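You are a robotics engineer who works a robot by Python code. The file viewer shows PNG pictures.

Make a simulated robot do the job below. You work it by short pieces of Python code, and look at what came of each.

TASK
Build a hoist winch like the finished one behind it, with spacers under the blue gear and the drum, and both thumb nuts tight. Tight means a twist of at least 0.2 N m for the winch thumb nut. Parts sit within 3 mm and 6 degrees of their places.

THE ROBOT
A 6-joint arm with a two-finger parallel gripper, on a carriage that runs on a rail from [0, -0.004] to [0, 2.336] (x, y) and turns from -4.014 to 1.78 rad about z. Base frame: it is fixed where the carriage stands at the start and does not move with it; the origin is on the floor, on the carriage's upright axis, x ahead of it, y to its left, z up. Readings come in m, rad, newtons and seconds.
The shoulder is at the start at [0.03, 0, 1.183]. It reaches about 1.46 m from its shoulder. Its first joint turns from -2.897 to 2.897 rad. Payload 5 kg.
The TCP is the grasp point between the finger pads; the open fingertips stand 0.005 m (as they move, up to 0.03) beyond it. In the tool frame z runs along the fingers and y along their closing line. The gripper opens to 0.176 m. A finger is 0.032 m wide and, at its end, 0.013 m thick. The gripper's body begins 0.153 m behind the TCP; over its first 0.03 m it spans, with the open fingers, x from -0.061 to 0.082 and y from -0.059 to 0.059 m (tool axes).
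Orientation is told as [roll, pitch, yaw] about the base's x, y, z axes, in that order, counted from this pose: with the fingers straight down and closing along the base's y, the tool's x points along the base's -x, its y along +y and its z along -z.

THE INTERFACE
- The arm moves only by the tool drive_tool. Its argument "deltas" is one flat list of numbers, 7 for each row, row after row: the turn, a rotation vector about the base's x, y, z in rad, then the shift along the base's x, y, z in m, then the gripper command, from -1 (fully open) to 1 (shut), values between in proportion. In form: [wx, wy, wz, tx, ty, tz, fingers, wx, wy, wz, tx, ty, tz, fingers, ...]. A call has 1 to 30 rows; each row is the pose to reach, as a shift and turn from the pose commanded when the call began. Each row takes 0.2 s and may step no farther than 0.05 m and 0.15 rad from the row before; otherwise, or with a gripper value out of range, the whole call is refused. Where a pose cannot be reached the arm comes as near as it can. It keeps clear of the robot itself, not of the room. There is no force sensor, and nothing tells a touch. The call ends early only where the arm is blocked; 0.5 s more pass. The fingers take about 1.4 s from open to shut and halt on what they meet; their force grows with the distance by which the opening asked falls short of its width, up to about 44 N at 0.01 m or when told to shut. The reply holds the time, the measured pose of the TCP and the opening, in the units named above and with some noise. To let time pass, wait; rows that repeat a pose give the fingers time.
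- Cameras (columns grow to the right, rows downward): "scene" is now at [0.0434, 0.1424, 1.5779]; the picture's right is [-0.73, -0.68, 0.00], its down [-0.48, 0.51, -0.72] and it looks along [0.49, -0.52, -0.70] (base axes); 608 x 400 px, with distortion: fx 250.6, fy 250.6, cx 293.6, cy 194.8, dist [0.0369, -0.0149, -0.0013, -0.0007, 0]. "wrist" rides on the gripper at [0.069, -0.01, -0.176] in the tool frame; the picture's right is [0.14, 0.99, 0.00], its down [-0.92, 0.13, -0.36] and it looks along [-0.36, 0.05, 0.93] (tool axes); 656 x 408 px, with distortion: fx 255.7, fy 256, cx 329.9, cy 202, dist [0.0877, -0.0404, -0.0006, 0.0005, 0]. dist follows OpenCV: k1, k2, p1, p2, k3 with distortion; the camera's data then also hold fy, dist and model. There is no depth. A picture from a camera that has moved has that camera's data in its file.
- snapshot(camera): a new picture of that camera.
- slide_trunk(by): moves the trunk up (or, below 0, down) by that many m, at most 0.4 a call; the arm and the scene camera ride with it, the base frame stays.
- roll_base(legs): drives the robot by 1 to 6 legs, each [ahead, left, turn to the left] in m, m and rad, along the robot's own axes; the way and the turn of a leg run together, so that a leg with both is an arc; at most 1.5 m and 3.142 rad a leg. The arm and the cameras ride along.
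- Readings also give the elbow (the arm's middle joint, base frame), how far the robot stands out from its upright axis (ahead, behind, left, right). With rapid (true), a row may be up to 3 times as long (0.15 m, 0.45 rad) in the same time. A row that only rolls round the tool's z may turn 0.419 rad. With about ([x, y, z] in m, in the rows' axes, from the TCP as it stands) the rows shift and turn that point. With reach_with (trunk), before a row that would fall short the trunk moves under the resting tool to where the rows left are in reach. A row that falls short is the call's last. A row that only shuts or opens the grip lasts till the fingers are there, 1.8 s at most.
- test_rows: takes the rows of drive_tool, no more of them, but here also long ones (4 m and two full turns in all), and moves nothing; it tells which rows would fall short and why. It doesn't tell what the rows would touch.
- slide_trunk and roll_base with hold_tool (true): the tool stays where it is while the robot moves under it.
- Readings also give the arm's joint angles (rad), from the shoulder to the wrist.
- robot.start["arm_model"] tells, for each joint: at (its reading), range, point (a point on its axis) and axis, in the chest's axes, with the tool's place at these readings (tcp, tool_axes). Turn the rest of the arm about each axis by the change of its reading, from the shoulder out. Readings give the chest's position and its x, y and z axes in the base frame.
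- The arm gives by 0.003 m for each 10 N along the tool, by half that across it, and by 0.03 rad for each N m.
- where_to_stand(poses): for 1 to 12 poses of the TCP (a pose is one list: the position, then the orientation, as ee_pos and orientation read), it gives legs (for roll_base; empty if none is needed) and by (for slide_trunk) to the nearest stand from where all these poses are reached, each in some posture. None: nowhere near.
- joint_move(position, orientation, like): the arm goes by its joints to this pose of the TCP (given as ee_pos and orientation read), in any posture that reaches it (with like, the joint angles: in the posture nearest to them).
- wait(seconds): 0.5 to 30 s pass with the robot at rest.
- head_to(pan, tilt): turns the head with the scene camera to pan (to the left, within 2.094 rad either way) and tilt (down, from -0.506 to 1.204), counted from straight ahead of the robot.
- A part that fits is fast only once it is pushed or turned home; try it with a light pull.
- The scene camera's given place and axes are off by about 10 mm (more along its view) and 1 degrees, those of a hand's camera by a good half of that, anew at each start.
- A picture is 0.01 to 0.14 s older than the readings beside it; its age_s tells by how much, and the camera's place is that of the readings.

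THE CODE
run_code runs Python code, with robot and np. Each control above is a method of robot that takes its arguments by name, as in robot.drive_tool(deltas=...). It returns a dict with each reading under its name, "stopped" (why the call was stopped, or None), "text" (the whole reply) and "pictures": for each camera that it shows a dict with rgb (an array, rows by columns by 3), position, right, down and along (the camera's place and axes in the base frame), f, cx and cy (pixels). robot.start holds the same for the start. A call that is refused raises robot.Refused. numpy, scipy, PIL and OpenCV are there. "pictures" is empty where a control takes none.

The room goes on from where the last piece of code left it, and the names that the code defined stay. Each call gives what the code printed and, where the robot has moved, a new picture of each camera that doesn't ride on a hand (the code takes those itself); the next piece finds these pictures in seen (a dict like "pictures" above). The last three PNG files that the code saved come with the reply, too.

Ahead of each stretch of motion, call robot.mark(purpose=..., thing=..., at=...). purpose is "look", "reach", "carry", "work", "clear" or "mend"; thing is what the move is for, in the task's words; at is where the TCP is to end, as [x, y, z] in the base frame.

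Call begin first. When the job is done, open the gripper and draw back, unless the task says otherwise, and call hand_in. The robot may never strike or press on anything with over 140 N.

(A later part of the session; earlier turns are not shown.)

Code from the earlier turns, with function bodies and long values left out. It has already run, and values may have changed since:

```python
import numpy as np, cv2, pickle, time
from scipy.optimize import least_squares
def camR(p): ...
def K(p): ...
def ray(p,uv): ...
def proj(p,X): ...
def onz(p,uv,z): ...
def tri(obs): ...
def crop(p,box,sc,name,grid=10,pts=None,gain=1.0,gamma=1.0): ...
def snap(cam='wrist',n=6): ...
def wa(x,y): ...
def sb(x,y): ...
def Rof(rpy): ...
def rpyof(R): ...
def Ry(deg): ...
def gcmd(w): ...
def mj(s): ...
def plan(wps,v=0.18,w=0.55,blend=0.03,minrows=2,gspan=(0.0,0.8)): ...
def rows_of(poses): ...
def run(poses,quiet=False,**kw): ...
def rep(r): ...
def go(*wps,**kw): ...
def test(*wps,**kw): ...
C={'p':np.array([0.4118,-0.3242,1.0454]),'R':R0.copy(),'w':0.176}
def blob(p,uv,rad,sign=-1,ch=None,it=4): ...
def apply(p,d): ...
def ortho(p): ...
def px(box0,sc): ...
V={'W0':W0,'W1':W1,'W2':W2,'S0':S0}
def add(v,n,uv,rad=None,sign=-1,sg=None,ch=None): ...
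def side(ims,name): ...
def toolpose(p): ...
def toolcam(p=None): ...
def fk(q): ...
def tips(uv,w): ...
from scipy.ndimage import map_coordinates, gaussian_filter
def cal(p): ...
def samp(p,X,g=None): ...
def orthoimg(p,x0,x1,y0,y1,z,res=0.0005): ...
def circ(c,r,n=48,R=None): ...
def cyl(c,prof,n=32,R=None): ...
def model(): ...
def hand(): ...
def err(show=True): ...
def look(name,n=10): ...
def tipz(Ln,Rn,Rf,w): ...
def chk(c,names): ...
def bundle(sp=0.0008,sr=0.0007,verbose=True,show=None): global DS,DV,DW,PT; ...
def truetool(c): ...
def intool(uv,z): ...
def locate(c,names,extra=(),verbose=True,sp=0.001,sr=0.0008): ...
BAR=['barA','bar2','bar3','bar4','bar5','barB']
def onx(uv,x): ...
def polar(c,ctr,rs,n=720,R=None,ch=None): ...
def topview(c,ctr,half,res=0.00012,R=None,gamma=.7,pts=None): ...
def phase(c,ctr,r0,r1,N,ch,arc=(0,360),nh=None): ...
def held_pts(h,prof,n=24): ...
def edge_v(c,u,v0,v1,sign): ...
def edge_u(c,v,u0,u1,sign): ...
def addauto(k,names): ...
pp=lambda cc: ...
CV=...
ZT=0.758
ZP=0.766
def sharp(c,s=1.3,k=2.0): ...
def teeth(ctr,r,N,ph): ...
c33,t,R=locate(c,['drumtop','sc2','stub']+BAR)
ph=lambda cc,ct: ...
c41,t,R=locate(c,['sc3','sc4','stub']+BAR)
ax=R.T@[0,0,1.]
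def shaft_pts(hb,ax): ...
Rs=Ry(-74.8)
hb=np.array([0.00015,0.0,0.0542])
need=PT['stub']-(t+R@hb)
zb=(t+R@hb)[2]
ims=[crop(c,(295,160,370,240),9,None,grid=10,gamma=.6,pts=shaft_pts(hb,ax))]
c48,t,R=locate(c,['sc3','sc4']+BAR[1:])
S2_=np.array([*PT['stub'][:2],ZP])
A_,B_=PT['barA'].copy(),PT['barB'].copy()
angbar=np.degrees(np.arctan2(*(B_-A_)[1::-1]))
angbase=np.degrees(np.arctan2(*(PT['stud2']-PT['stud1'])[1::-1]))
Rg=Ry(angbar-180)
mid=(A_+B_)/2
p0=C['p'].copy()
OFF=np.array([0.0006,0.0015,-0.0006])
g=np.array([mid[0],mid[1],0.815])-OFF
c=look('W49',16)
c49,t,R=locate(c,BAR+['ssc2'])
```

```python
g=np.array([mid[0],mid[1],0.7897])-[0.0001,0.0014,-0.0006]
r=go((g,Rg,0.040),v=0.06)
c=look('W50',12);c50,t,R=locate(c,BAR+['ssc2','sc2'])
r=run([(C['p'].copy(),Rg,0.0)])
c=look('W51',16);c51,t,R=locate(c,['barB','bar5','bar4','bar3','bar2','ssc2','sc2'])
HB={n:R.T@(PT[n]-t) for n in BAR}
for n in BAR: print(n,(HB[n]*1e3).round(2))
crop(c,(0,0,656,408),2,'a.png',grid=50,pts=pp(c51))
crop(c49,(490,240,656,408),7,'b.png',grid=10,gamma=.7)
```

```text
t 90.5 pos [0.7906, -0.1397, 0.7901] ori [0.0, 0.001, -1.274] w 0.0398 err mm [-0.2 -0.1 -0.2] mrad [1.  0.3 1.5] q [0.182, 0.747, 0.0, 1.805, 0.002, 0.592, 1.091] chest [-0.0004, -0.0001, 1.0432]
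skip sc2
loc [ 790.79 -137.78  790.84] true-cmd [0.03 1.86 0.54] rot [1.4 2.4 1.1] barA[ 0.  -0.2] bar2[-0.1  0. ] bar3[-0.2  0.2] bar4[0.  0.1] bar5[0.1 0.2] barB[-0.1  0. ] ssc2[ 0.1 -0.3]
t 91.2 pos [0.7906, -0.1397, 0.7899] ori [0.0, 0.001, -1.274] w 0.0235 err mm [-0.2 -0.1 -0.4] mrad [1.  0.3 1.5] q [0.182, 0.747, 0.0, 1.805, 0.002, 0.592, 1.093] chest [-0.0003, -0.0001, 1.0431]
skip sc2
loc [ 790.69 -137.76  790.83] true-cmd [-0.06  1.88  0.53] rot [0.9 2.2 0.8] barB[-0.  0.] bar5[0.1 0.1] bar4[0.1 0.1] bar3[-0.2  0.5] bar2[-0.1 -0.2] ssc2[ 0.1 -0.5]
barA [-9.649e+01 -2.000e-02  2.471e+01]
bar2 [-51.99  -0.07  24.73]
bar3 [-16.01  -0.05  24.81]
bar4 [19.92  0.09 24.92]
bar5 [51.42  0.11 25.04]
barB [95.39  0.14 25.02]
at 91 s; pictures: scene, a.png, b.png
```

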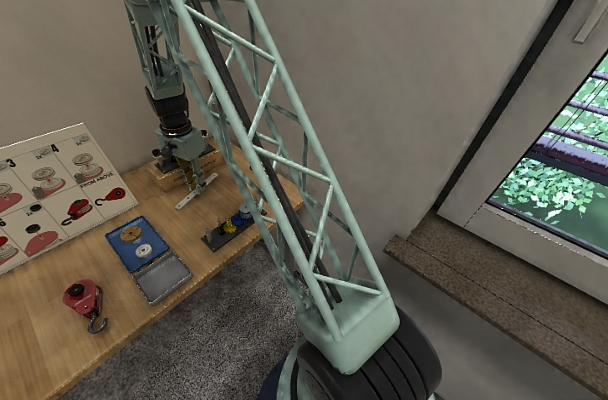

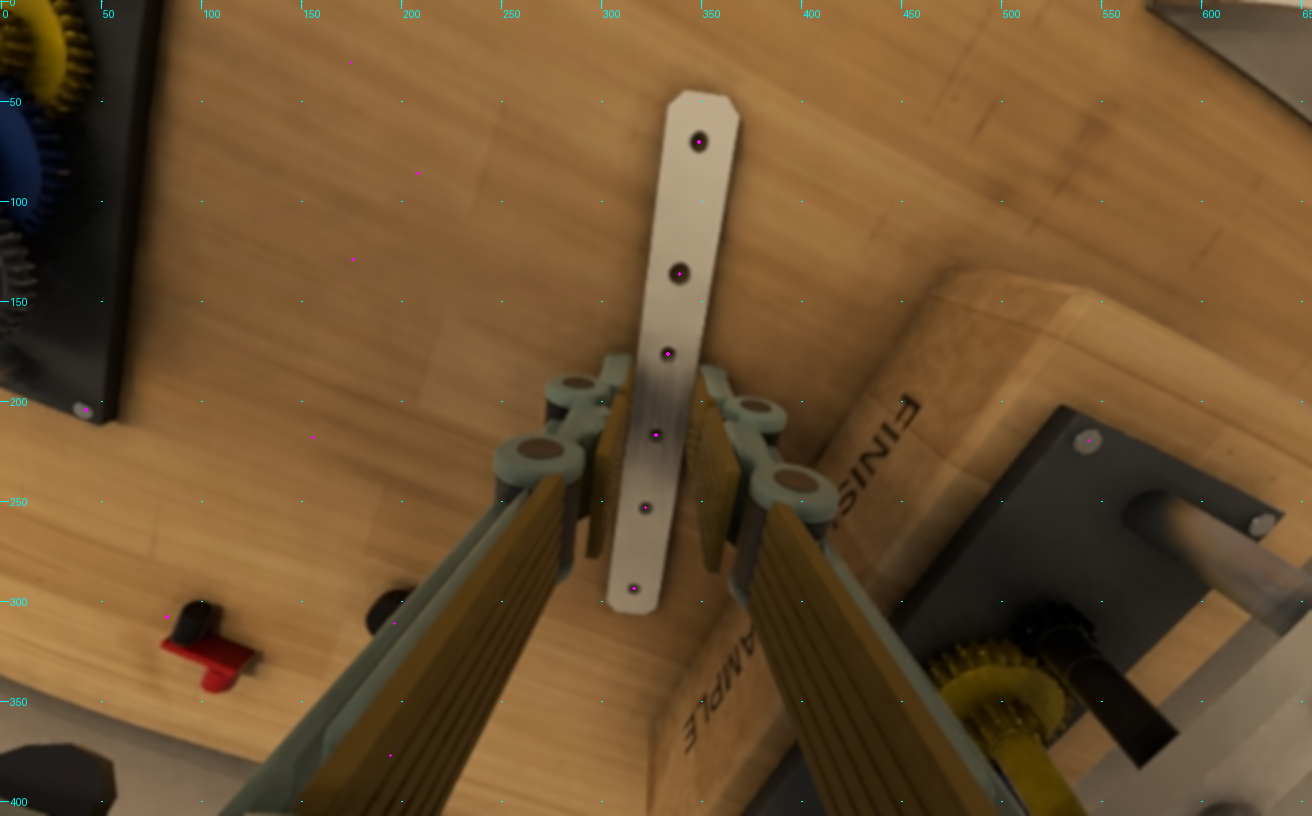

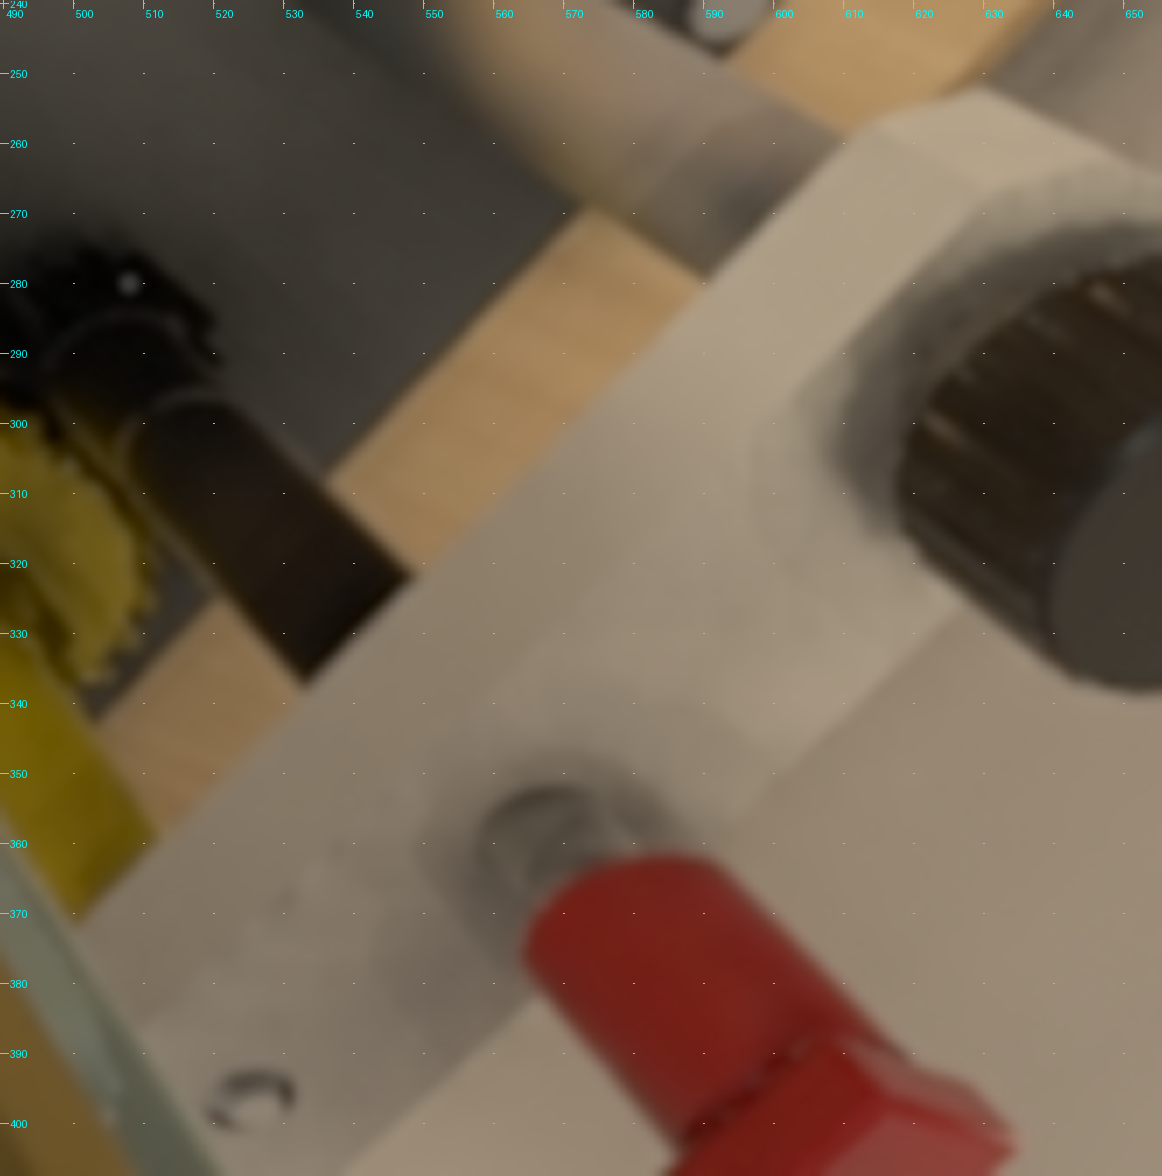

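```python
TG={'barA':'stud1','bar2':'pin1','bar3':'pin2','bar4':'pin3','bar5':'stub','barB':'stud2'}
hm=(HB['barA']+HB['barB'])/2;dirt=HB['barB']-HB['barA']
yawb=angbase-180+np.degrees(np.arctan2(dirt[1],dirt[0]));Rbar=Ry(yawb);print(yawb,Rbar@dirt)
tm=(PT['stud1']+PT['stud2'])/2
OFF=np.array([0.0006,0.0014,-0.0005])
g=np.array([tm[0],tm[1],0.841+0.003+0.008])-Rbar@hm-OFF;print(g)
robot.mark(purpose='carry',thing='bar',at=[g[0],g[1],0.846])
p0=C['p'].copy()
r=go(([p0[0]-0.004,p0[1],0.83],Rg,0,0.10),([0.72,-0.137,0.885],Ry(-80),0),([g[0]+0.015,g[1],0.895],Rbar,0),([g[0],g[1],0.890],Rbar,0,0.07),(g,Rbar,0,0.03),v=0.15,w=0.4)
c=look('W52',24)
c2,t,R=locate(c,['sc3','sc4','ssc1'],extra=[('nut2',blob(c,proj(c,PT['nut2'])[0],4.5),.4)])
crop(c,(0,0,656,408),2,'a.png',grid=50,pts=proj(c2,[PT[k] for k in('sc1','sc2','sc3','sc4','nut1','nut2','ssc1','ssc2')]))
hp=proj(toolcam(),[HB[n] for n in BAR])
for n,u in zip(BAR,hp): print(n,u.round(2),(np.array(blob(c,u,6.5 if n in('barB','bar5') else 5.2))-u).round(2),'need',((PT[TG[n]]-(t+R@HB[n]))*1e3).round(2))
crop(c,(305,30,390,200),6,'b.png',grid=10,gamma=.8,pts=np.vstack([hp,proj(c2,[PT['stud2'],S2_+[0,0,.075],PT['pin3']])]))
```

```text
-89.9925873555707 [ 1.35208247e-04  1.91877311e-01 -3.18036833e-04]
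[ 0.55092209 -0.13391227  0.87736525]
t 94.9 pos [0.5524, -0.1345, 0.8763] ori [-0.003, 0.0, -1.568] w 0.0235 err mm [ 1.5 -0.6 -1.1] mrad [-0.   3.   2.7] q [0.251, 0.415, 0.0, 2.3, -0.003, 0.429, 1.321] chest [-0.0003, -0.0001, 1.0431]
skip ssc1
loc [ 550.91 -133.01  876.8 ] true-cmd [-0.02  0.9  -0.57] rot [-0.1  1.7  2.1] sc3[ 0.7 -0.1] sc4[-0.9  0. ] nut2[0.1 0.3]
barA [316.51 293.62] [-0.2   0.34] need [  0.45   0.51 -19.94]
bar2 [322.25 253.36] [0.03 0.32] need [  0.68   0.49 -30.59]
bar3 [327.5  217.09] [-0.06  1.21] need [  0.71   0.48 -30.51]
bar4 [333.51 176.58] [-0.28  0.07] need [  0.65   0.5  -30.42]
bar5 [339.34 136.43] [ 0.2  -0.25] need [  0.78   0.38 -70.14]
barB [348.94  70.44] [0.1  0.07] need [  0.86   0.49 -19.46]
at 95 s; pictures: scene, a.png, b.png
```

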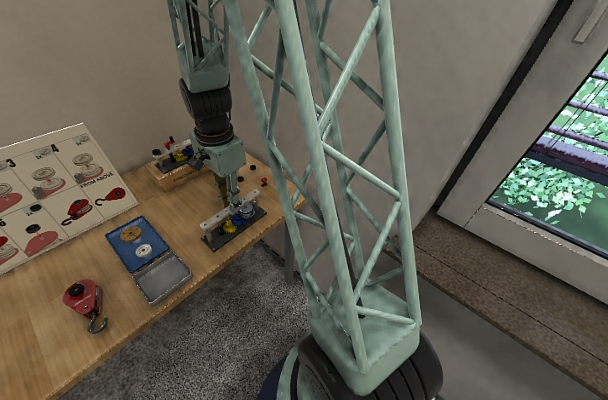

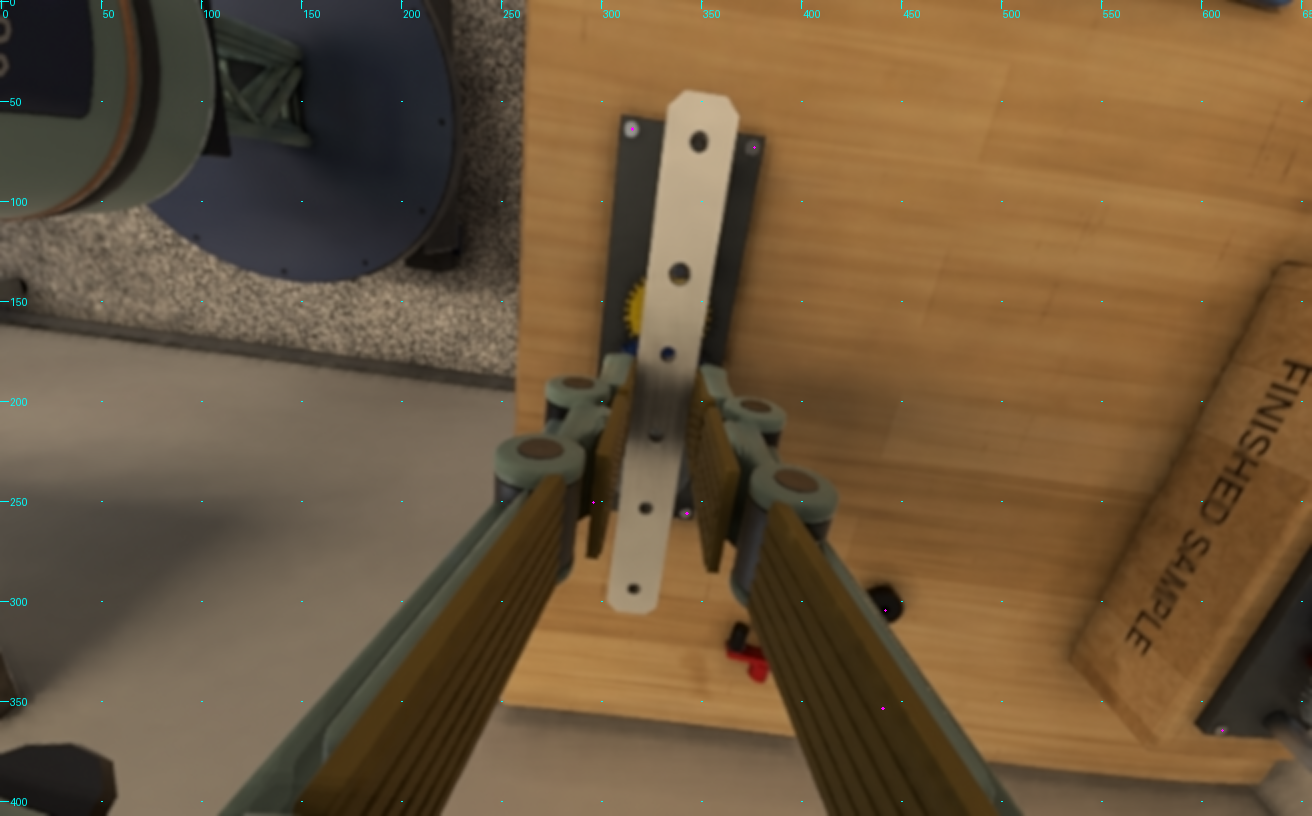

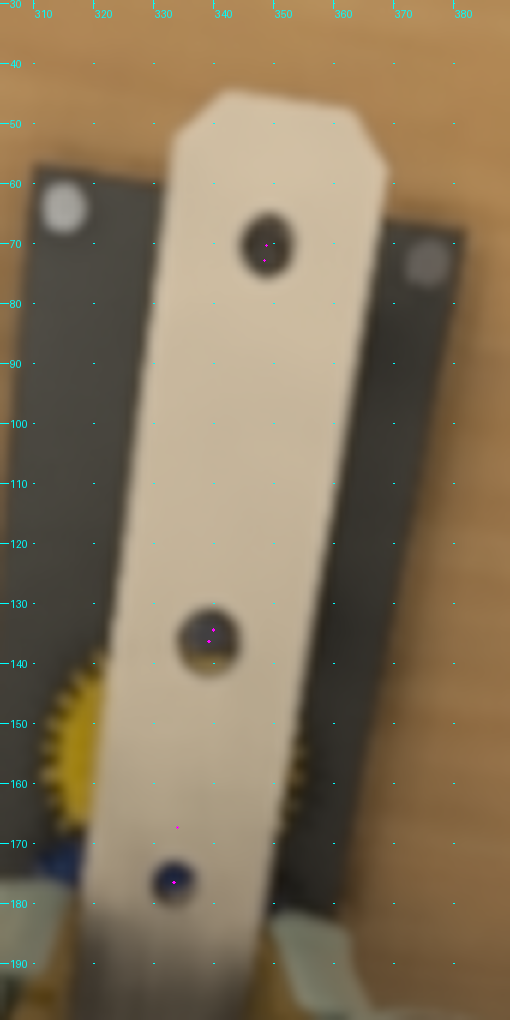

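```python
from scipy.special import erf
PC=np.mean([PT[k] for k in('sc1','sc2','sc3','sc4')],0)
def screwfit(c,n,u0=None,rad=0.0036):
    X=PT[n];u=proj(c,X)[0];J=np.array([(proj(c,X+d)[0]-u)/1e-3 for d in([1e-3,0,0],[0,1e-3,0])]).T;Ji=np.linalg.inv(J)
    if u0 is not None: u=np.array(u0,float)
    g=c['rgb'][...,2]
    for it in range(3):
        ys,xs=np.mgrid[max(0,int(u[1]-10)):min(408,int(u[1]+11)),max(0,int(u[0]-10)):min(656,int(u[0]+11))]
        d=np.stack([xs-u[0],ys-u[1]],-1)@Ji.T;rr=np.hypot(d[...,0],d[...,1])
        sx,sy=np.sign(X[0]-PC[0]),np.sign(X[1]-PC[1])
        m=(rr<0.0062)&(d[...,0]*sx<0.0036)&(d[...,1]*sy<0.0036)
        val=g[ys,xs][m];px_=np.c_[xs[m],ys[m]]
        def f(x):
            e=(px_-x[:2])@Ji.T;q=np.hypot(e[:,0],e[:,1])
            return x[2]+x[3]*0.5*(1-erf((q-rad)/0.0011))-val
        s=least_squares(f,[u[0],u[1],np.percentile(val,10),np.ptp(val)],loss='soft_l1',f_scale=3);u=s.x[:2]
    return u
for k in('W5','W11','W20','W23','W24','W10'):
    print(k,[(n,(screwfit(CV[k],n)-proj(CV[k],PT[n])[0]).round(2)) for n in (('sc1','sc2') if k=='W24' else ('sc4',) if k=='W11' else ('sc3','sc4'))])
def locate2(c,screws,names=(),extra=(),**kw):
    c1=c
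    for it in range(2):
        ex=[(n,screwfit(c1,n),.15) for n in screws]
        c1,t,R=locate(c,list(names),extra=ex+list(extra),verbose=(it==1 and kw.get('verbose',True)))
    return c1,t,R
c2,t,R=locate2(c,['sc3','sc4','sc2'],extra=[('ssc1',blob(c,(610.5,365),4.5,1),.3)])
for n in BAR: print(n,'need',((PT[TG[n]]-(t+R@HB[n]))*1e3).round(2))
side([crop(c,(305,50,390,85),9,None,grid=10,gamma=.7,pts=pp(c2)),crop(c,(328,240,358,275),9,None,grid=10,gamma=.7,pts=pp(c2)),crop(c,(595,348,630,383),9,None,grid=10,gamma=.7,pts=pp(c2))],'a.png')
```

```text
W5 [('sc3', array([-0.03, -0.16])), ('sc4', array([-0.18,  0.25]))]
W11 [('sc4', array([ 0.27, -0.03]))]
W20 [('sc3', array([-0.16, -0.01])), ('sc4', array([-0.05,  0.01]))]
W23 [('sc3', array([ 0.09, -0.28])), ('sc4', array([-0.14,  0.12]))]
W24 [('sc1', array([-0.14,  0.09])), ('sc2', array([-0.33, -0.04]))]
W10 [('sc3', array([ 0.07, -0.26])), ('sc4', array([ 0.14, -0.12]))]
loc [ 551.9  -132.88  876.88] true-cmd [ 0.98  1.03 -0.49] rot [-0.1  2.1  3.9] sc3[-0. -0.] sc4[0.  0.2] sc2[-0.1 -0. ] ssc1[ 2.6 -4.5]
barA need [ -0.7    0.38 -20.02]
bar2 need [ -0.4    0.36 -30.68]
bar3 need [ -0.3    0.34 -30.59]
bar4 need [ -0.3    0.37 -30.51]
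bar5 need [ -0.11   0.25 -70.23]
barB need [  0.04   0.36 -19.55]
at 95 s; pictures: a.png
```

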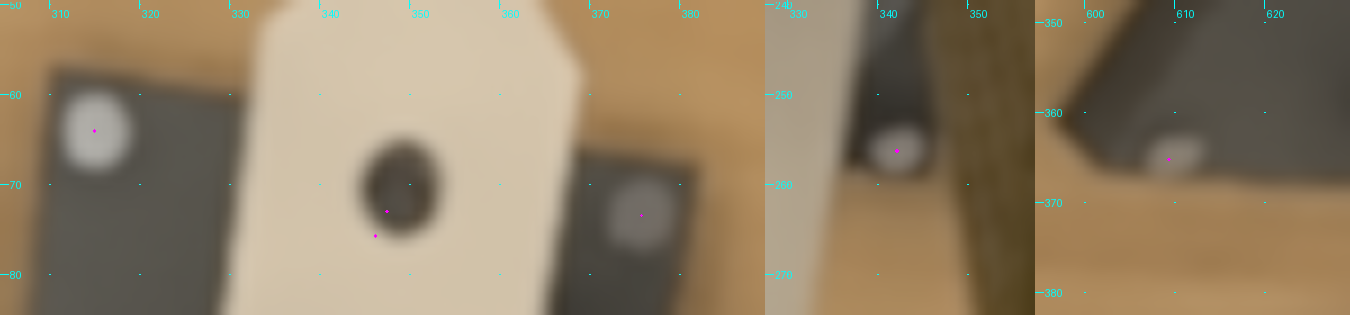

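```python
def barneed(t,R):
    N=np.array([PT[TG[n]]-(t+R@HB[n]) for n in BAR]);a,b=N[0],N[-1]
    dyaw=-(b[0]-a[0])/0.192;m=(a+b)/2
    print('need mid',(m[:2]*1e3).round(2),'yaw mrad',round(dyaw*1e3,1),'bottom z A,B',[round(((t+R@HB[n])[2]-.008)*1e3,1) for n in('barA','barB')]);return m,dyaw
def barshift(c):
    hp=proj(toolcam(),[HB[n] for n in BAR]);print([(n,(np.array(blob(c,u,6.5 if n in('barB','bar5') else 5.2))-u).round(1)) for n,u in zip(BAR,hp)])
yawb-=np.degrees(0.003);Rbar=Ry(yawb);p0=C['p'].copy()
r=go((p0+[-0.0003,0.0001,-0.002],Rbar,0,0.01),(p0+[-0.0003,0.0001,-0.0095],Rbar,0,0.018))
c=look('W53',16);c2,t,R=locate2(c,['sc3','sc4','sc2']);m,dy=barneed(t,R);barshift(c)
crop(c,(290,30,390,320),4,'b.png',grid=10,gamma=.8,pts=hp)
```

```text
t 96.4 pos [0.5509, -0.1328, 0.8667] ori [-0.003, 0.0, -1.568] w 0.0235 err mm [ 0.3  1.  -1.2] mrad [0.  3.  5.7] q [0.25, 0.431, 0.0, 2.307, -0.003, 0.407, 1.323] chest [-0.0002, -0.0001, 1.0431]
loc [ 551.43 -132.41  866.84] true-cmd [ 0.81  1.4  -1.03] rot [-0.8  2.8  4.7] sc3[-0.2  0. ] sc4[-0. -0.] sc2[ 0.3 -0. ]
need mid [ 0.16 -0.08] yaw mrad -1.7 bottom z A,B [np.float64(834.2), np.float64(833.7)]
[('barA', array([-0.1,  0.4])), ('bar2', array([-0. ,  0.4])), ('bar3', array([0.1, 0. ])), ('bar4', array([-0.2,  0.1])), ('bar5', array([-0. ,  0.1])), ('barB', array([ 0.1, -0.1]))]
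at 96 s; pictures: scene, b.png
```

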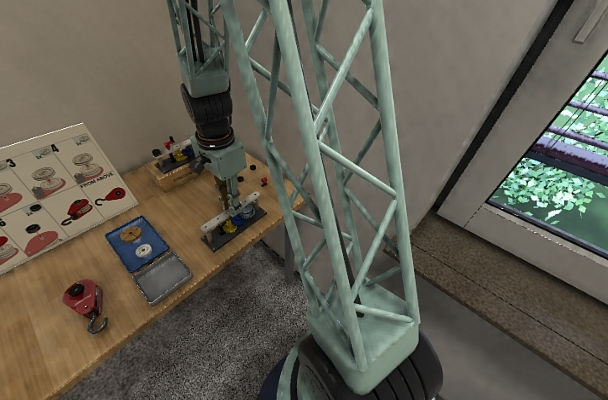

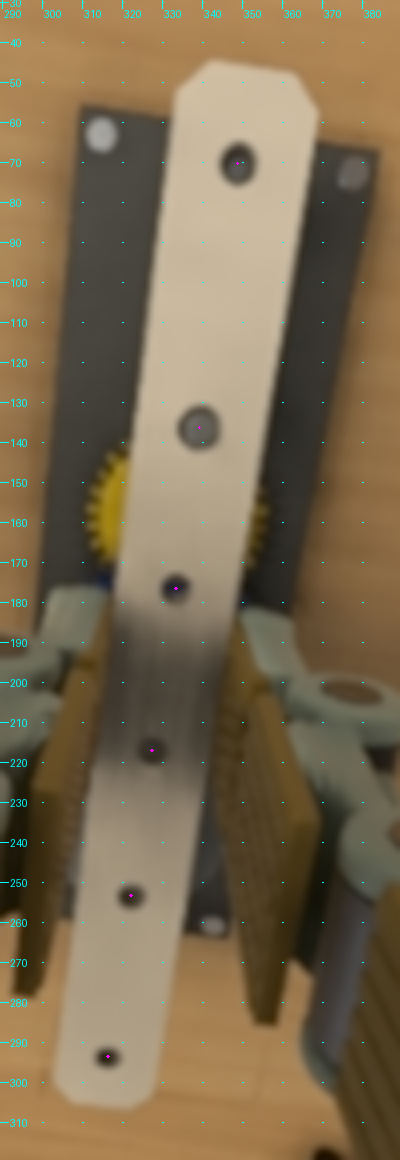

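```python
p0=C['p'].copy()
r=go((p0+[0.0001,0.0,-0.0105],Rbar,0,0.018))
c=look('W54',12);c2,t,R=locate2(c,['sc3','sc4','sc2']);m,dy=barneed(t,R);barshift(c)
ims=[crop(c,(290,30,390,320),4,None,grid=10,gamma=.8,pts=hp)]
zb=(t+R@hm)[2]-.008
if zb<0.8252 and abs(blob(c,hp[1],5.2)[1]-hp[1][1])<1:
    r=go((C['p']+[m[0]*.5,m[1]*.5,0.8127-zb],Rbar,0,0.015))
    c=look('W55',12);c2,t,R=locate2(c,['sc3','sc4','sc2']);m,dy=barneed(t,R)
    ims.append(crop(c,(290,30,390,320),4,None,grid=10,gamma=.8,pts=hp))
side(ims,'b.png')
```

```text
t 98.0 pos [0.5515, -0.1335, 0.8562] ori [-0.003, 0.0, -1.568] w 0.0235 err mm [ 0.8  0.3 -1.2] mrad [0.  3.  5.7] q [0.251, 0.447, 0.0, 2.313, -0.003, 0.384, 1.321] chest [-0.0002, -0.0001, 1.0431]
loc [ 551.33 -132.61  856.78] true-cmd [ 0.61  1.2  -0.58] rot [-0.9  2.1  5.5] sc3[-0.1  0.1] sc4[ 0.1 -0.1] sc2[ 0.  -0.1]
need mid [0.25 0.12] yaw mrad -2.6 bottom z A,B [np.float64(824.2), np.float64(823.7)]
[('barA', array([-0.3,  0.5])), ('bar2', array([0. , 0.3])), ('bar3', array([0. , 0.5])), ('bar4', array([-0.2,  0.1])), ('bar5', array([1.6, 2.4])), ('barB', array([-0. , -0.2]))]
t 99.8 pos [0.55, -0.133, 0.8457] ori [-0.003, 0.0, -1.568] w 0.0235 err mm [-0.8  0.8 -0.4] mrad [0.  3.  5.7] q [0.25, 0.466, 0.0, 2.318, -0.003, 0.36, 1.323] chest [-0.0003, -0.0001, 1.0431]
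loc [ 551.71 -132.35  845.13] true-cmd [ 0.87  1.4  -1.02] rot [-0.5  4.2  5.6] sc3[ 0. -0.] sc4[-0.1  0. ] sc2[0.1 0. ]
need mid [-0.09 -0.15] yaw mrad -2.6 bottom z A,B [np.float64(812.5), np.float64(812.1)]
at 100 s; pictures: scene, b.png
```

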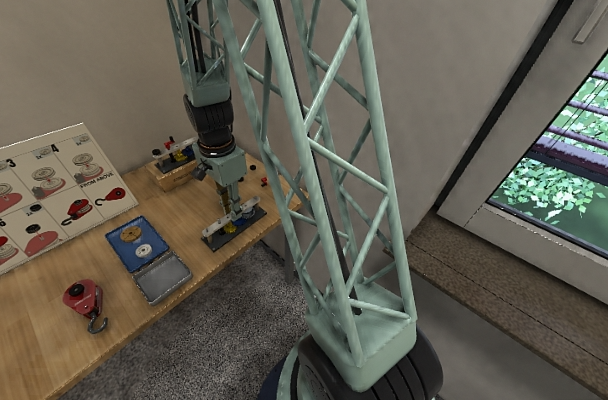

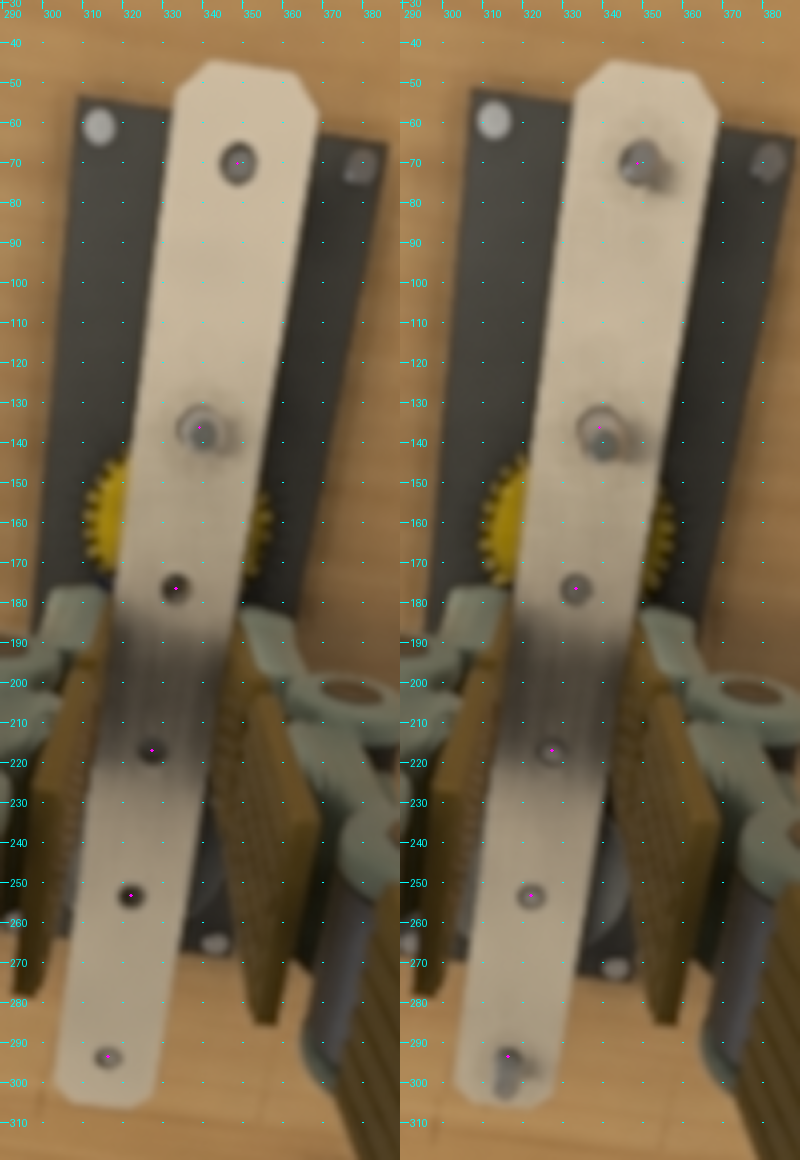

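```python
robot.mark(purpose='clear',thing='bar',at=[0.551,-0.134,0.885])
r=run([(C['p'].copy(),Rbar,0.040)])
c=look('W56',16);c56,t,R=locate2(c,['sc3','sc4','sc2'])
ZB=0.8206
for n,k in (('pin3','hp3'),('pin1','hp1')):
    X=np.array([*PT[n][:2],ZB]);b=blob(c56,proj(c56,X)[0],5.5);print(n,(onz(c56,[b],ZB)[0]-X)*1e3)
p0=C['p'].copy();OFF=np.array([0.0006,0.0015,-0.0006])
N2=PT['nut2'].copy();Rn=Ry(0)
g=np.array([N2[0],N2[1],0.822])-OFF
robot.mark(purpose='reach',thing='first thumb nut',at=[g[0],g[1],0.792])
r=go(([p0[0],p0[1],0.872],Rbar,0.040,0.12),([p0[0]+0.04,p0[1]-0.03,0.886],Ry(-68),0.042),([g[0]-0.012,g[1]+0.012,0.856],Ry(-10),0.044),(g,Rn,0.044,0.08),v=0.17,w=0.68)
c=look('W57',20)
crop(c,(0,0,656,408),2,'a.png',grid=50,pts=pp(c))
crop(c,(300,160,360,220),14,'b.png',grid=10,gamma=.5,pts=proj(c,cyl([*N2[:2],ZT],[(.0145,.012),(.0145,.003),(.004,.012)],24)))
```

```text
t 100.3 pos [0.55, -0.1331, 0.8456] ori [-0.003, 0.001, -1.573] w 0.0404 err mm [-0.8  0.7 -0.5] mrad [1.  3.  0.7] q [0.25, 0.466, 0.0, 2.32, -0.002, 0.36, 1.326] chest [-0.0003, -0.0001, 1.0431]
loc [ 551.69 -132.47  845.04] true-cmd [ 0.85  1.28 -1.11] rot [-0.3  3.5 -0.5] sc3[ 0.  -0.1] sc4[-0.   0.1] sc2[ 0. -0.]
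pin3 [ 0.24601285 -0.33131344  0.        ]
pin1 [-0.34886119  0.18767967  0.        ]
t 104.3 pos [0.7205, -0.2912, 0.8201] ori [0.001, -0.002, 0.003] w 0.044 err mm [-1.7 -0.4 -2.5] mrad [ 1. -2.  3.] q [0.398, 0.686, 0.0, 1.857, 0.002, 0.595, -0.401] chest [-0.0003, -0.0001, 1.0431]
at 104 s; pictures: scene, a.png, b.png
```

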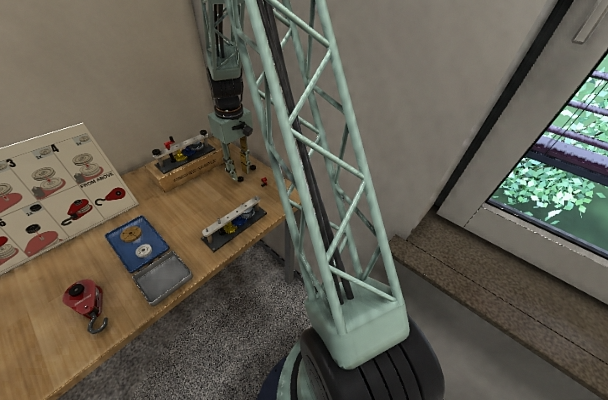

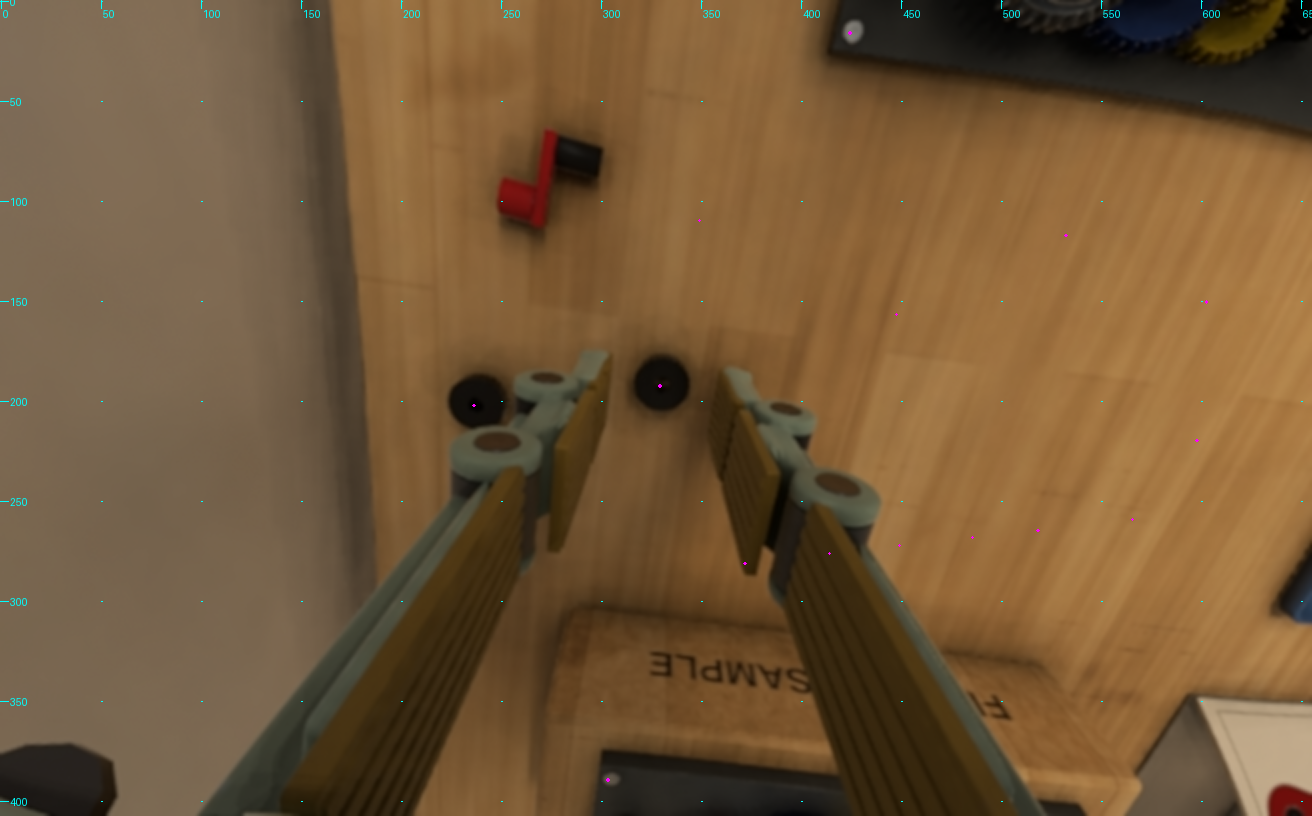

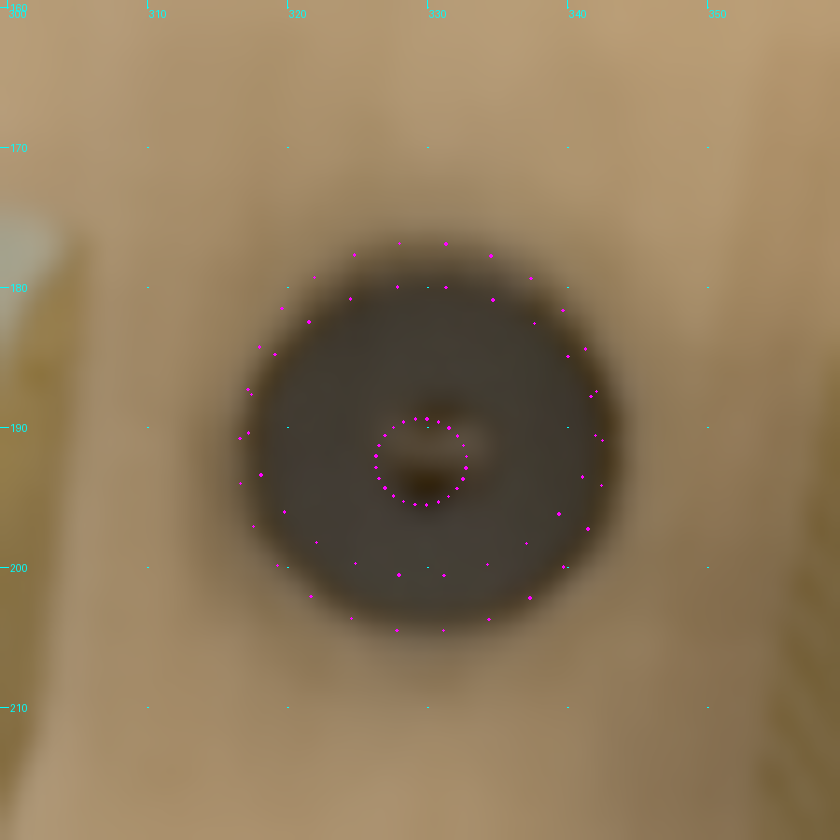

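```python
c57,t,R=locate(c,['ssc1'],extra=[('sc2',screwfit(c,'sc2',(426,15.5)),.2),('nut2',(330.2,192.0),.4)])
c41b=c41
side([crop(c57,(240,55,310,125),9,None,grid=10,gamma=.7),crop(c49,(95,275,165,335),9,None,grid=10,gamma=.7)],'a.png')
side([crop(CV['W24'],(520,100,575,150),9,None,grid=10,gamma=.45),crop(c41,(315,280,360,365),7,None,grid=10,gamma=.45),crop(CV['W1'],(415,350,470,400),9,None,grid=10,gamma=.45)],'b.png')
def nutfit(c,X0,ztop,h=0.0095,r0=0.012,arc=(0,360),fixr=False,show=False):
    """centre of a dark upright cylinder from its outline"""
    g=c['rgb'].mean(2);x=np.array([X0[0],X0[1],r0])
    for it in range(3):
        u0=proj(c,[x[0],x[1],ztop-h/2])[0];E=[]
        def hullr(x,angs):
            P=proj(c,cyl([x[0],x[1],0],[(ztop,x[2]),(ztop-h,x[2])],72))-u0
            hull=cv2.convexHull(P.astype(np.float32)).reshape(-1,2).astype(float);a=np.arctan2(hull[:,1],hull[:,0]);return np.interp(angs,a,np.hypot(*hull.T),period=2*np.pi)
        angs=np.radians(np.arange(arc[0],arc[1],6));r_=hullr(x,angs)
        for a,rr in zip(angs,r_):
            s=np.arange(rr-3,rr+3,.1);v=map_coordinates(g,[u0[1]+s*np.sin(a),u0[0]+s*np.cos(a)],order=3);d=np.gradient(v).clip(0)**3;E.append((d*s).sum()/max(d.sum(),1e-9))
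        E=np.array(E)
        s=least_squares(lambda y:np.r_[hullr(y,angs)-E,(y[2]-r0)*(1e5 if fixr else 1e2)],x,loss='soft_l1',f_scale=.2,x_scale=1e-3,diff_step=1e-4);x=s.x
    return x,np.abs(s.fun).mean()
for nm,cc in(('W57',c57),('W1',CV['W1']),('W24',CV['W24']),('W33',c33),('W41',c41)):
    print(nm,[(np.round(nutfit(cc,PT[n],ZT+.0145)[0]*1e3,2),round(nutfit(cc,PT[n],ZT+.0145)[1],2)) for n in (('nut2',) if nm=='W57' else ('nut2','nut1'))])
```

```text
loc [ 721.33 -290.03  820.94] true-cmd [-0.86  0.74 -1.66] rot [ 1.  -3.8  0.5] ssc1[-0.1 -0. ] sc2[0. 0.] nut2[0.6 0.1]
W57 [(array([ 723.32, -289.58,   12.49]), np.float64(0.22))]
W1 [(array([ 723.19, -289.58,   12.53]), np.float64(0.24)), (array([ 744.95, -373.71,   12.58]), np.float64(0.2))]
W24 [(array([ 722.44, -289.37,   12.57]), np.float64(0.28)), (array([ 744.2 , -373.4 ,   12.43]), np.float64(0.16))]
W33 [(array([ 722.95, -289.33,   12.42]), np.float64(0.17)), (array([ 744.59, -373.22,   12.4 ]), np.float64(0.26))]
W41 [(array([ 722.88, -288.86,   12.44]), np.float64(0.32)), (array([ 744.34, -372.61,   12.44]), np.float64(0.38))]
at 104 s; pictures: a.png, b.png
```

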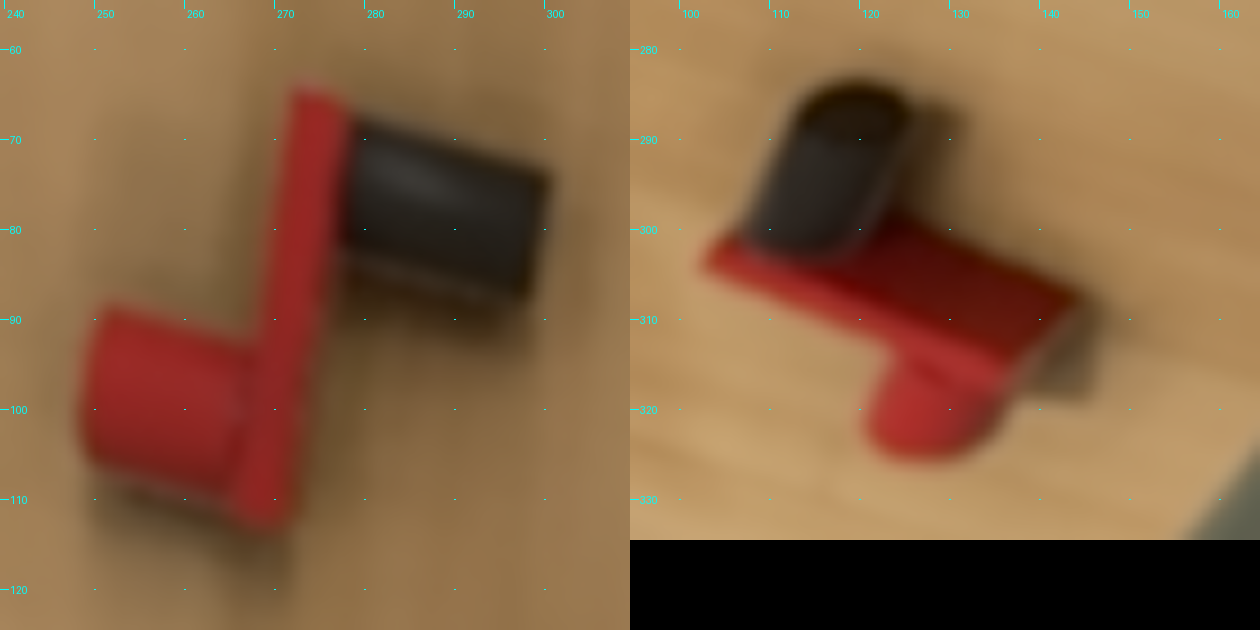

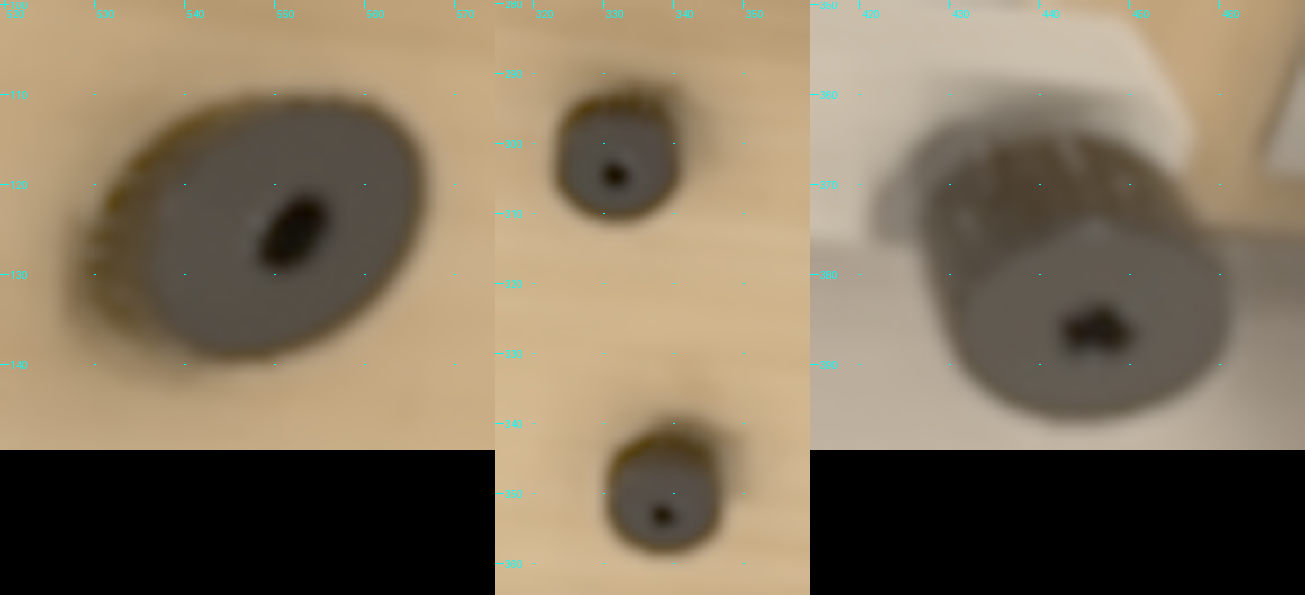

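```python
N2=np.array([0.7230,-0.2894,ZT+.0145])
g=np.array([N2[0],N2[1],0.7912])-[0.0001,0.0011,-0.0008]
r=go((g,Rn,0.040),v=0.06)
c=look('W58',16)
c58,t,R=locate(c,['ssc1'],extra=[('nut2',proj(c,nutfit(c,N2,N2[2],r0=.0124)[0]*[1,1,0]+[0,0,N2[2]])[0],.25)])
crop(c,(0,0,656,408),2,'a.png',grid=50,pts=pp(c58))
r=run([(C['p'].copy(),Rn,0.0)])
c=look('W59',16)
h=R.T@(N2-t);print(h*1e3)
side([crop(c58,(300,170,360,230),12,None,grid=10,gamma=.5,pts=held_pts(h,[(0,.0124),(0,.003),(.0095,.0124)])),crop(c,(300,170,360,230),12,None,grid=10,gamma=.5,pts=held_pts(h,[(0,.0124),(0,.003),(.0095,.0124)]))],'b.png')
```

```text
t 106.1 pos [0.7243, -0.29, 0.7912] ori [0.003, 0.002, 0.001] w 0.0397 err mm [ 1.4  0.5 -0.8] mrad [3. 2. 1.] q [0.396, 0.724, 0.0, 1.857, 0.002, 0.562, -0.4] chest [-0.0003, -0.0001, 1.0432]
loc [ 722.55 -289.46  792.  ] true-cmd [-0.35  1.04 -0.  ] rot [1.7 1.2 0. ] nut2[-0. -0.]
t 106.9 pos [0.7243, -0.29, 0.7911] ori [0.003, 0.002, 0.001] w 0.0261 err mm [ 1.4  0.5 -0.9] mrad [3. 2. 1.] q [0.396, 0.724, 0.0, 1.857, 0.002, 0.56, -0.4] chest [-0.0003, -0.0001, 1.0431]
[-0.47507346  0.02700859 19.49768455]
at 107 s; pictures: scene, a.png, b.png
```

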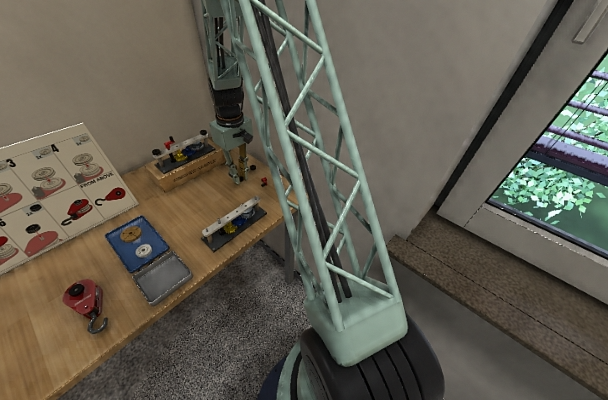

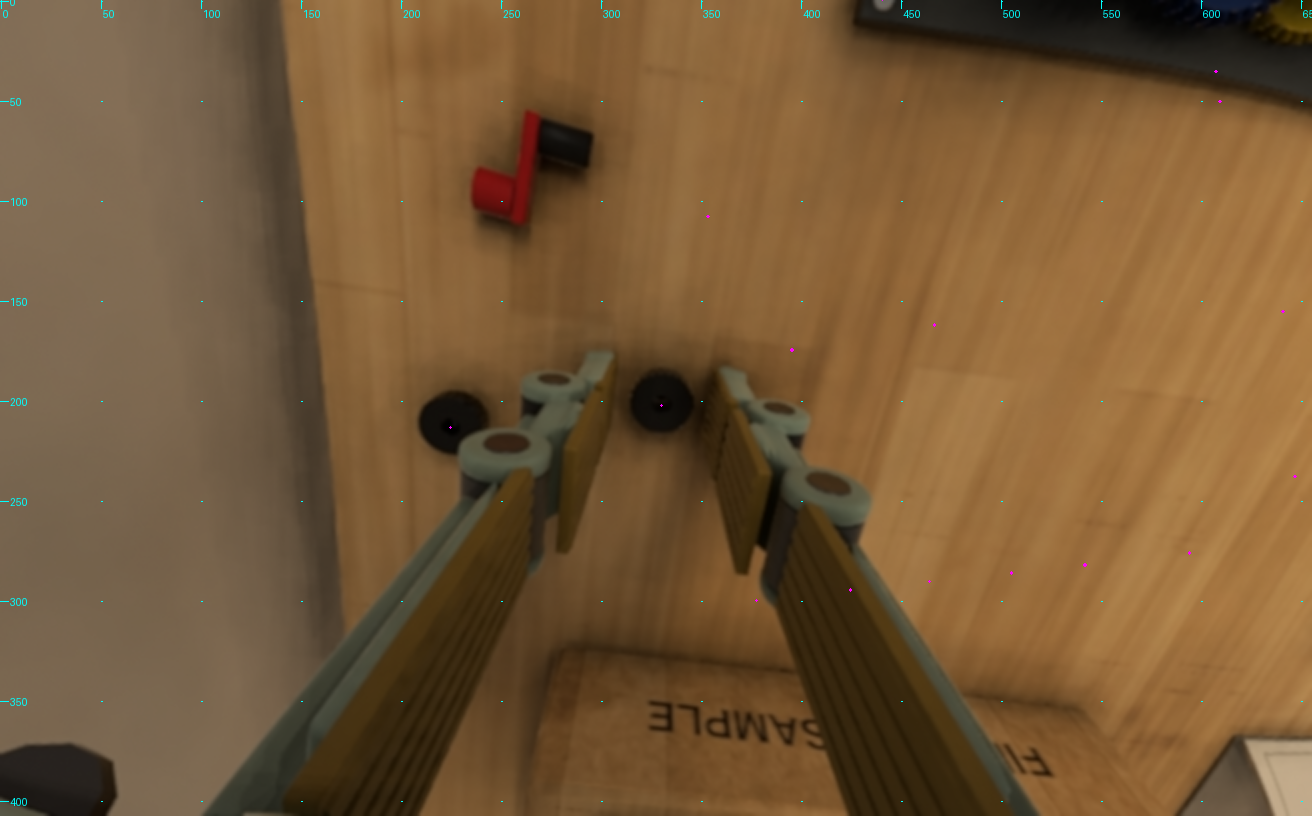

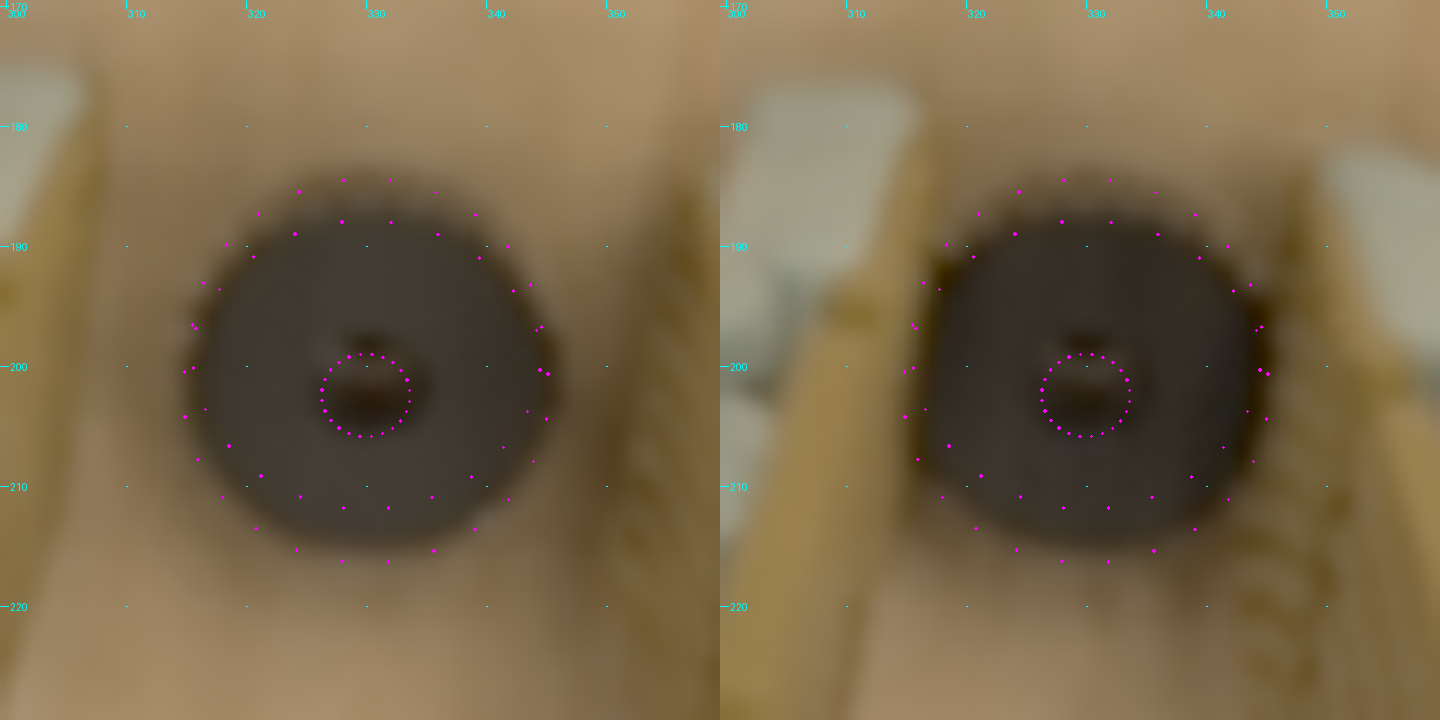

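```python
h=intool((330.3,201.2),0.0195);print(h*1e3);hb=h+[0,0,.0145]
YA=160.
Rn=Ry(YA);OFF=np.array([0.0006,0.0014,-0.0006])
g=PT['stud2']+[0,0,0.003]-Rn@hb-OFF;print(g)
robot.mark(purpose='carry',thing='first thumb nut',at=list(g))
p0=C['p'].copy()
r=go(([p0[0]-0.003,p0[1]+0.004,0.83],Ry(8),0),([0.66,-0.16,0.885],Ry(80),0),([g[0]+0.012,g[1]-0.002,0.888],Ry(155),0),([g[0],g[1],0.881],Rn,0,0.08),(g,Rn,0,0.03),v=0.15,w=0.7)
c=look('W60',20)
PT['hp1']=np.array([*PT['pin1'][:2],ZB]);PT['hp2']=np.array([*PT['pin2'][:2],ZB]);PT['hp3']=np.array([*PT['pin3'][:2],ZB]);PT['tip']=np.array([*PT['stub'][:2],0.8413])
pq=lambda cc:proj(cc,[PT[k] for k in('sc1','sc2','sc3','sc4','hp1','hp2','hp3','tip','stud1','stud2','nut1')])
crop(c,(0,0,656,408),2,'a.png',grid=50,pts=pq(c))
print(r['text'])
```

```text
[ 0.64636543  0.12907944 19.5       ]
[ 0.55048698 -0.03818844  0.86989578]
t 112.1 pos [0.551, -0.0384, 0.8691] ori [-0.002, -0.002, 2.791] w 0.0261 err mm [ 0.5 -0.2 -0.8] mrad [ 2.6  1.2 -1.5] q [0.073, 0.412, 0.0, 2.342, 0.005, 0.389, -2.869] chest [-0.0003, 0.0, 1.0431]
time: 112.1
ee_pos: [0.551, -0.0384, 0.8691]
orientation: [-0.002, -0.002, 2.791]
grip_width: 0.0261
joint angles: [0.073, 0.412, 0.0, 2.342, 0.005, 0.389, -2.869]
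elbow: [0.3309, -0.0218, 1.6213]
joints allow a turn about the tool's z of: [5.76, -0.175]
trunk travel left (down, up): [-0.01, 0.34]
robot x, y, heading: [0.0001, 0.0035, 0.001]
stands out: [0.637, 0.247, 2.566, 0.247]
chest position: [-0.0003, 0.0, 1.0431]
chest axes: [[1.0, 0.0, 0.0], [0.0, 1.0, -0.0001], [0.0, 0.0001, 1.0]]
head pan, tilt: [-0.819, 0.77]
at 112 s; pictures: scene, a.png
```

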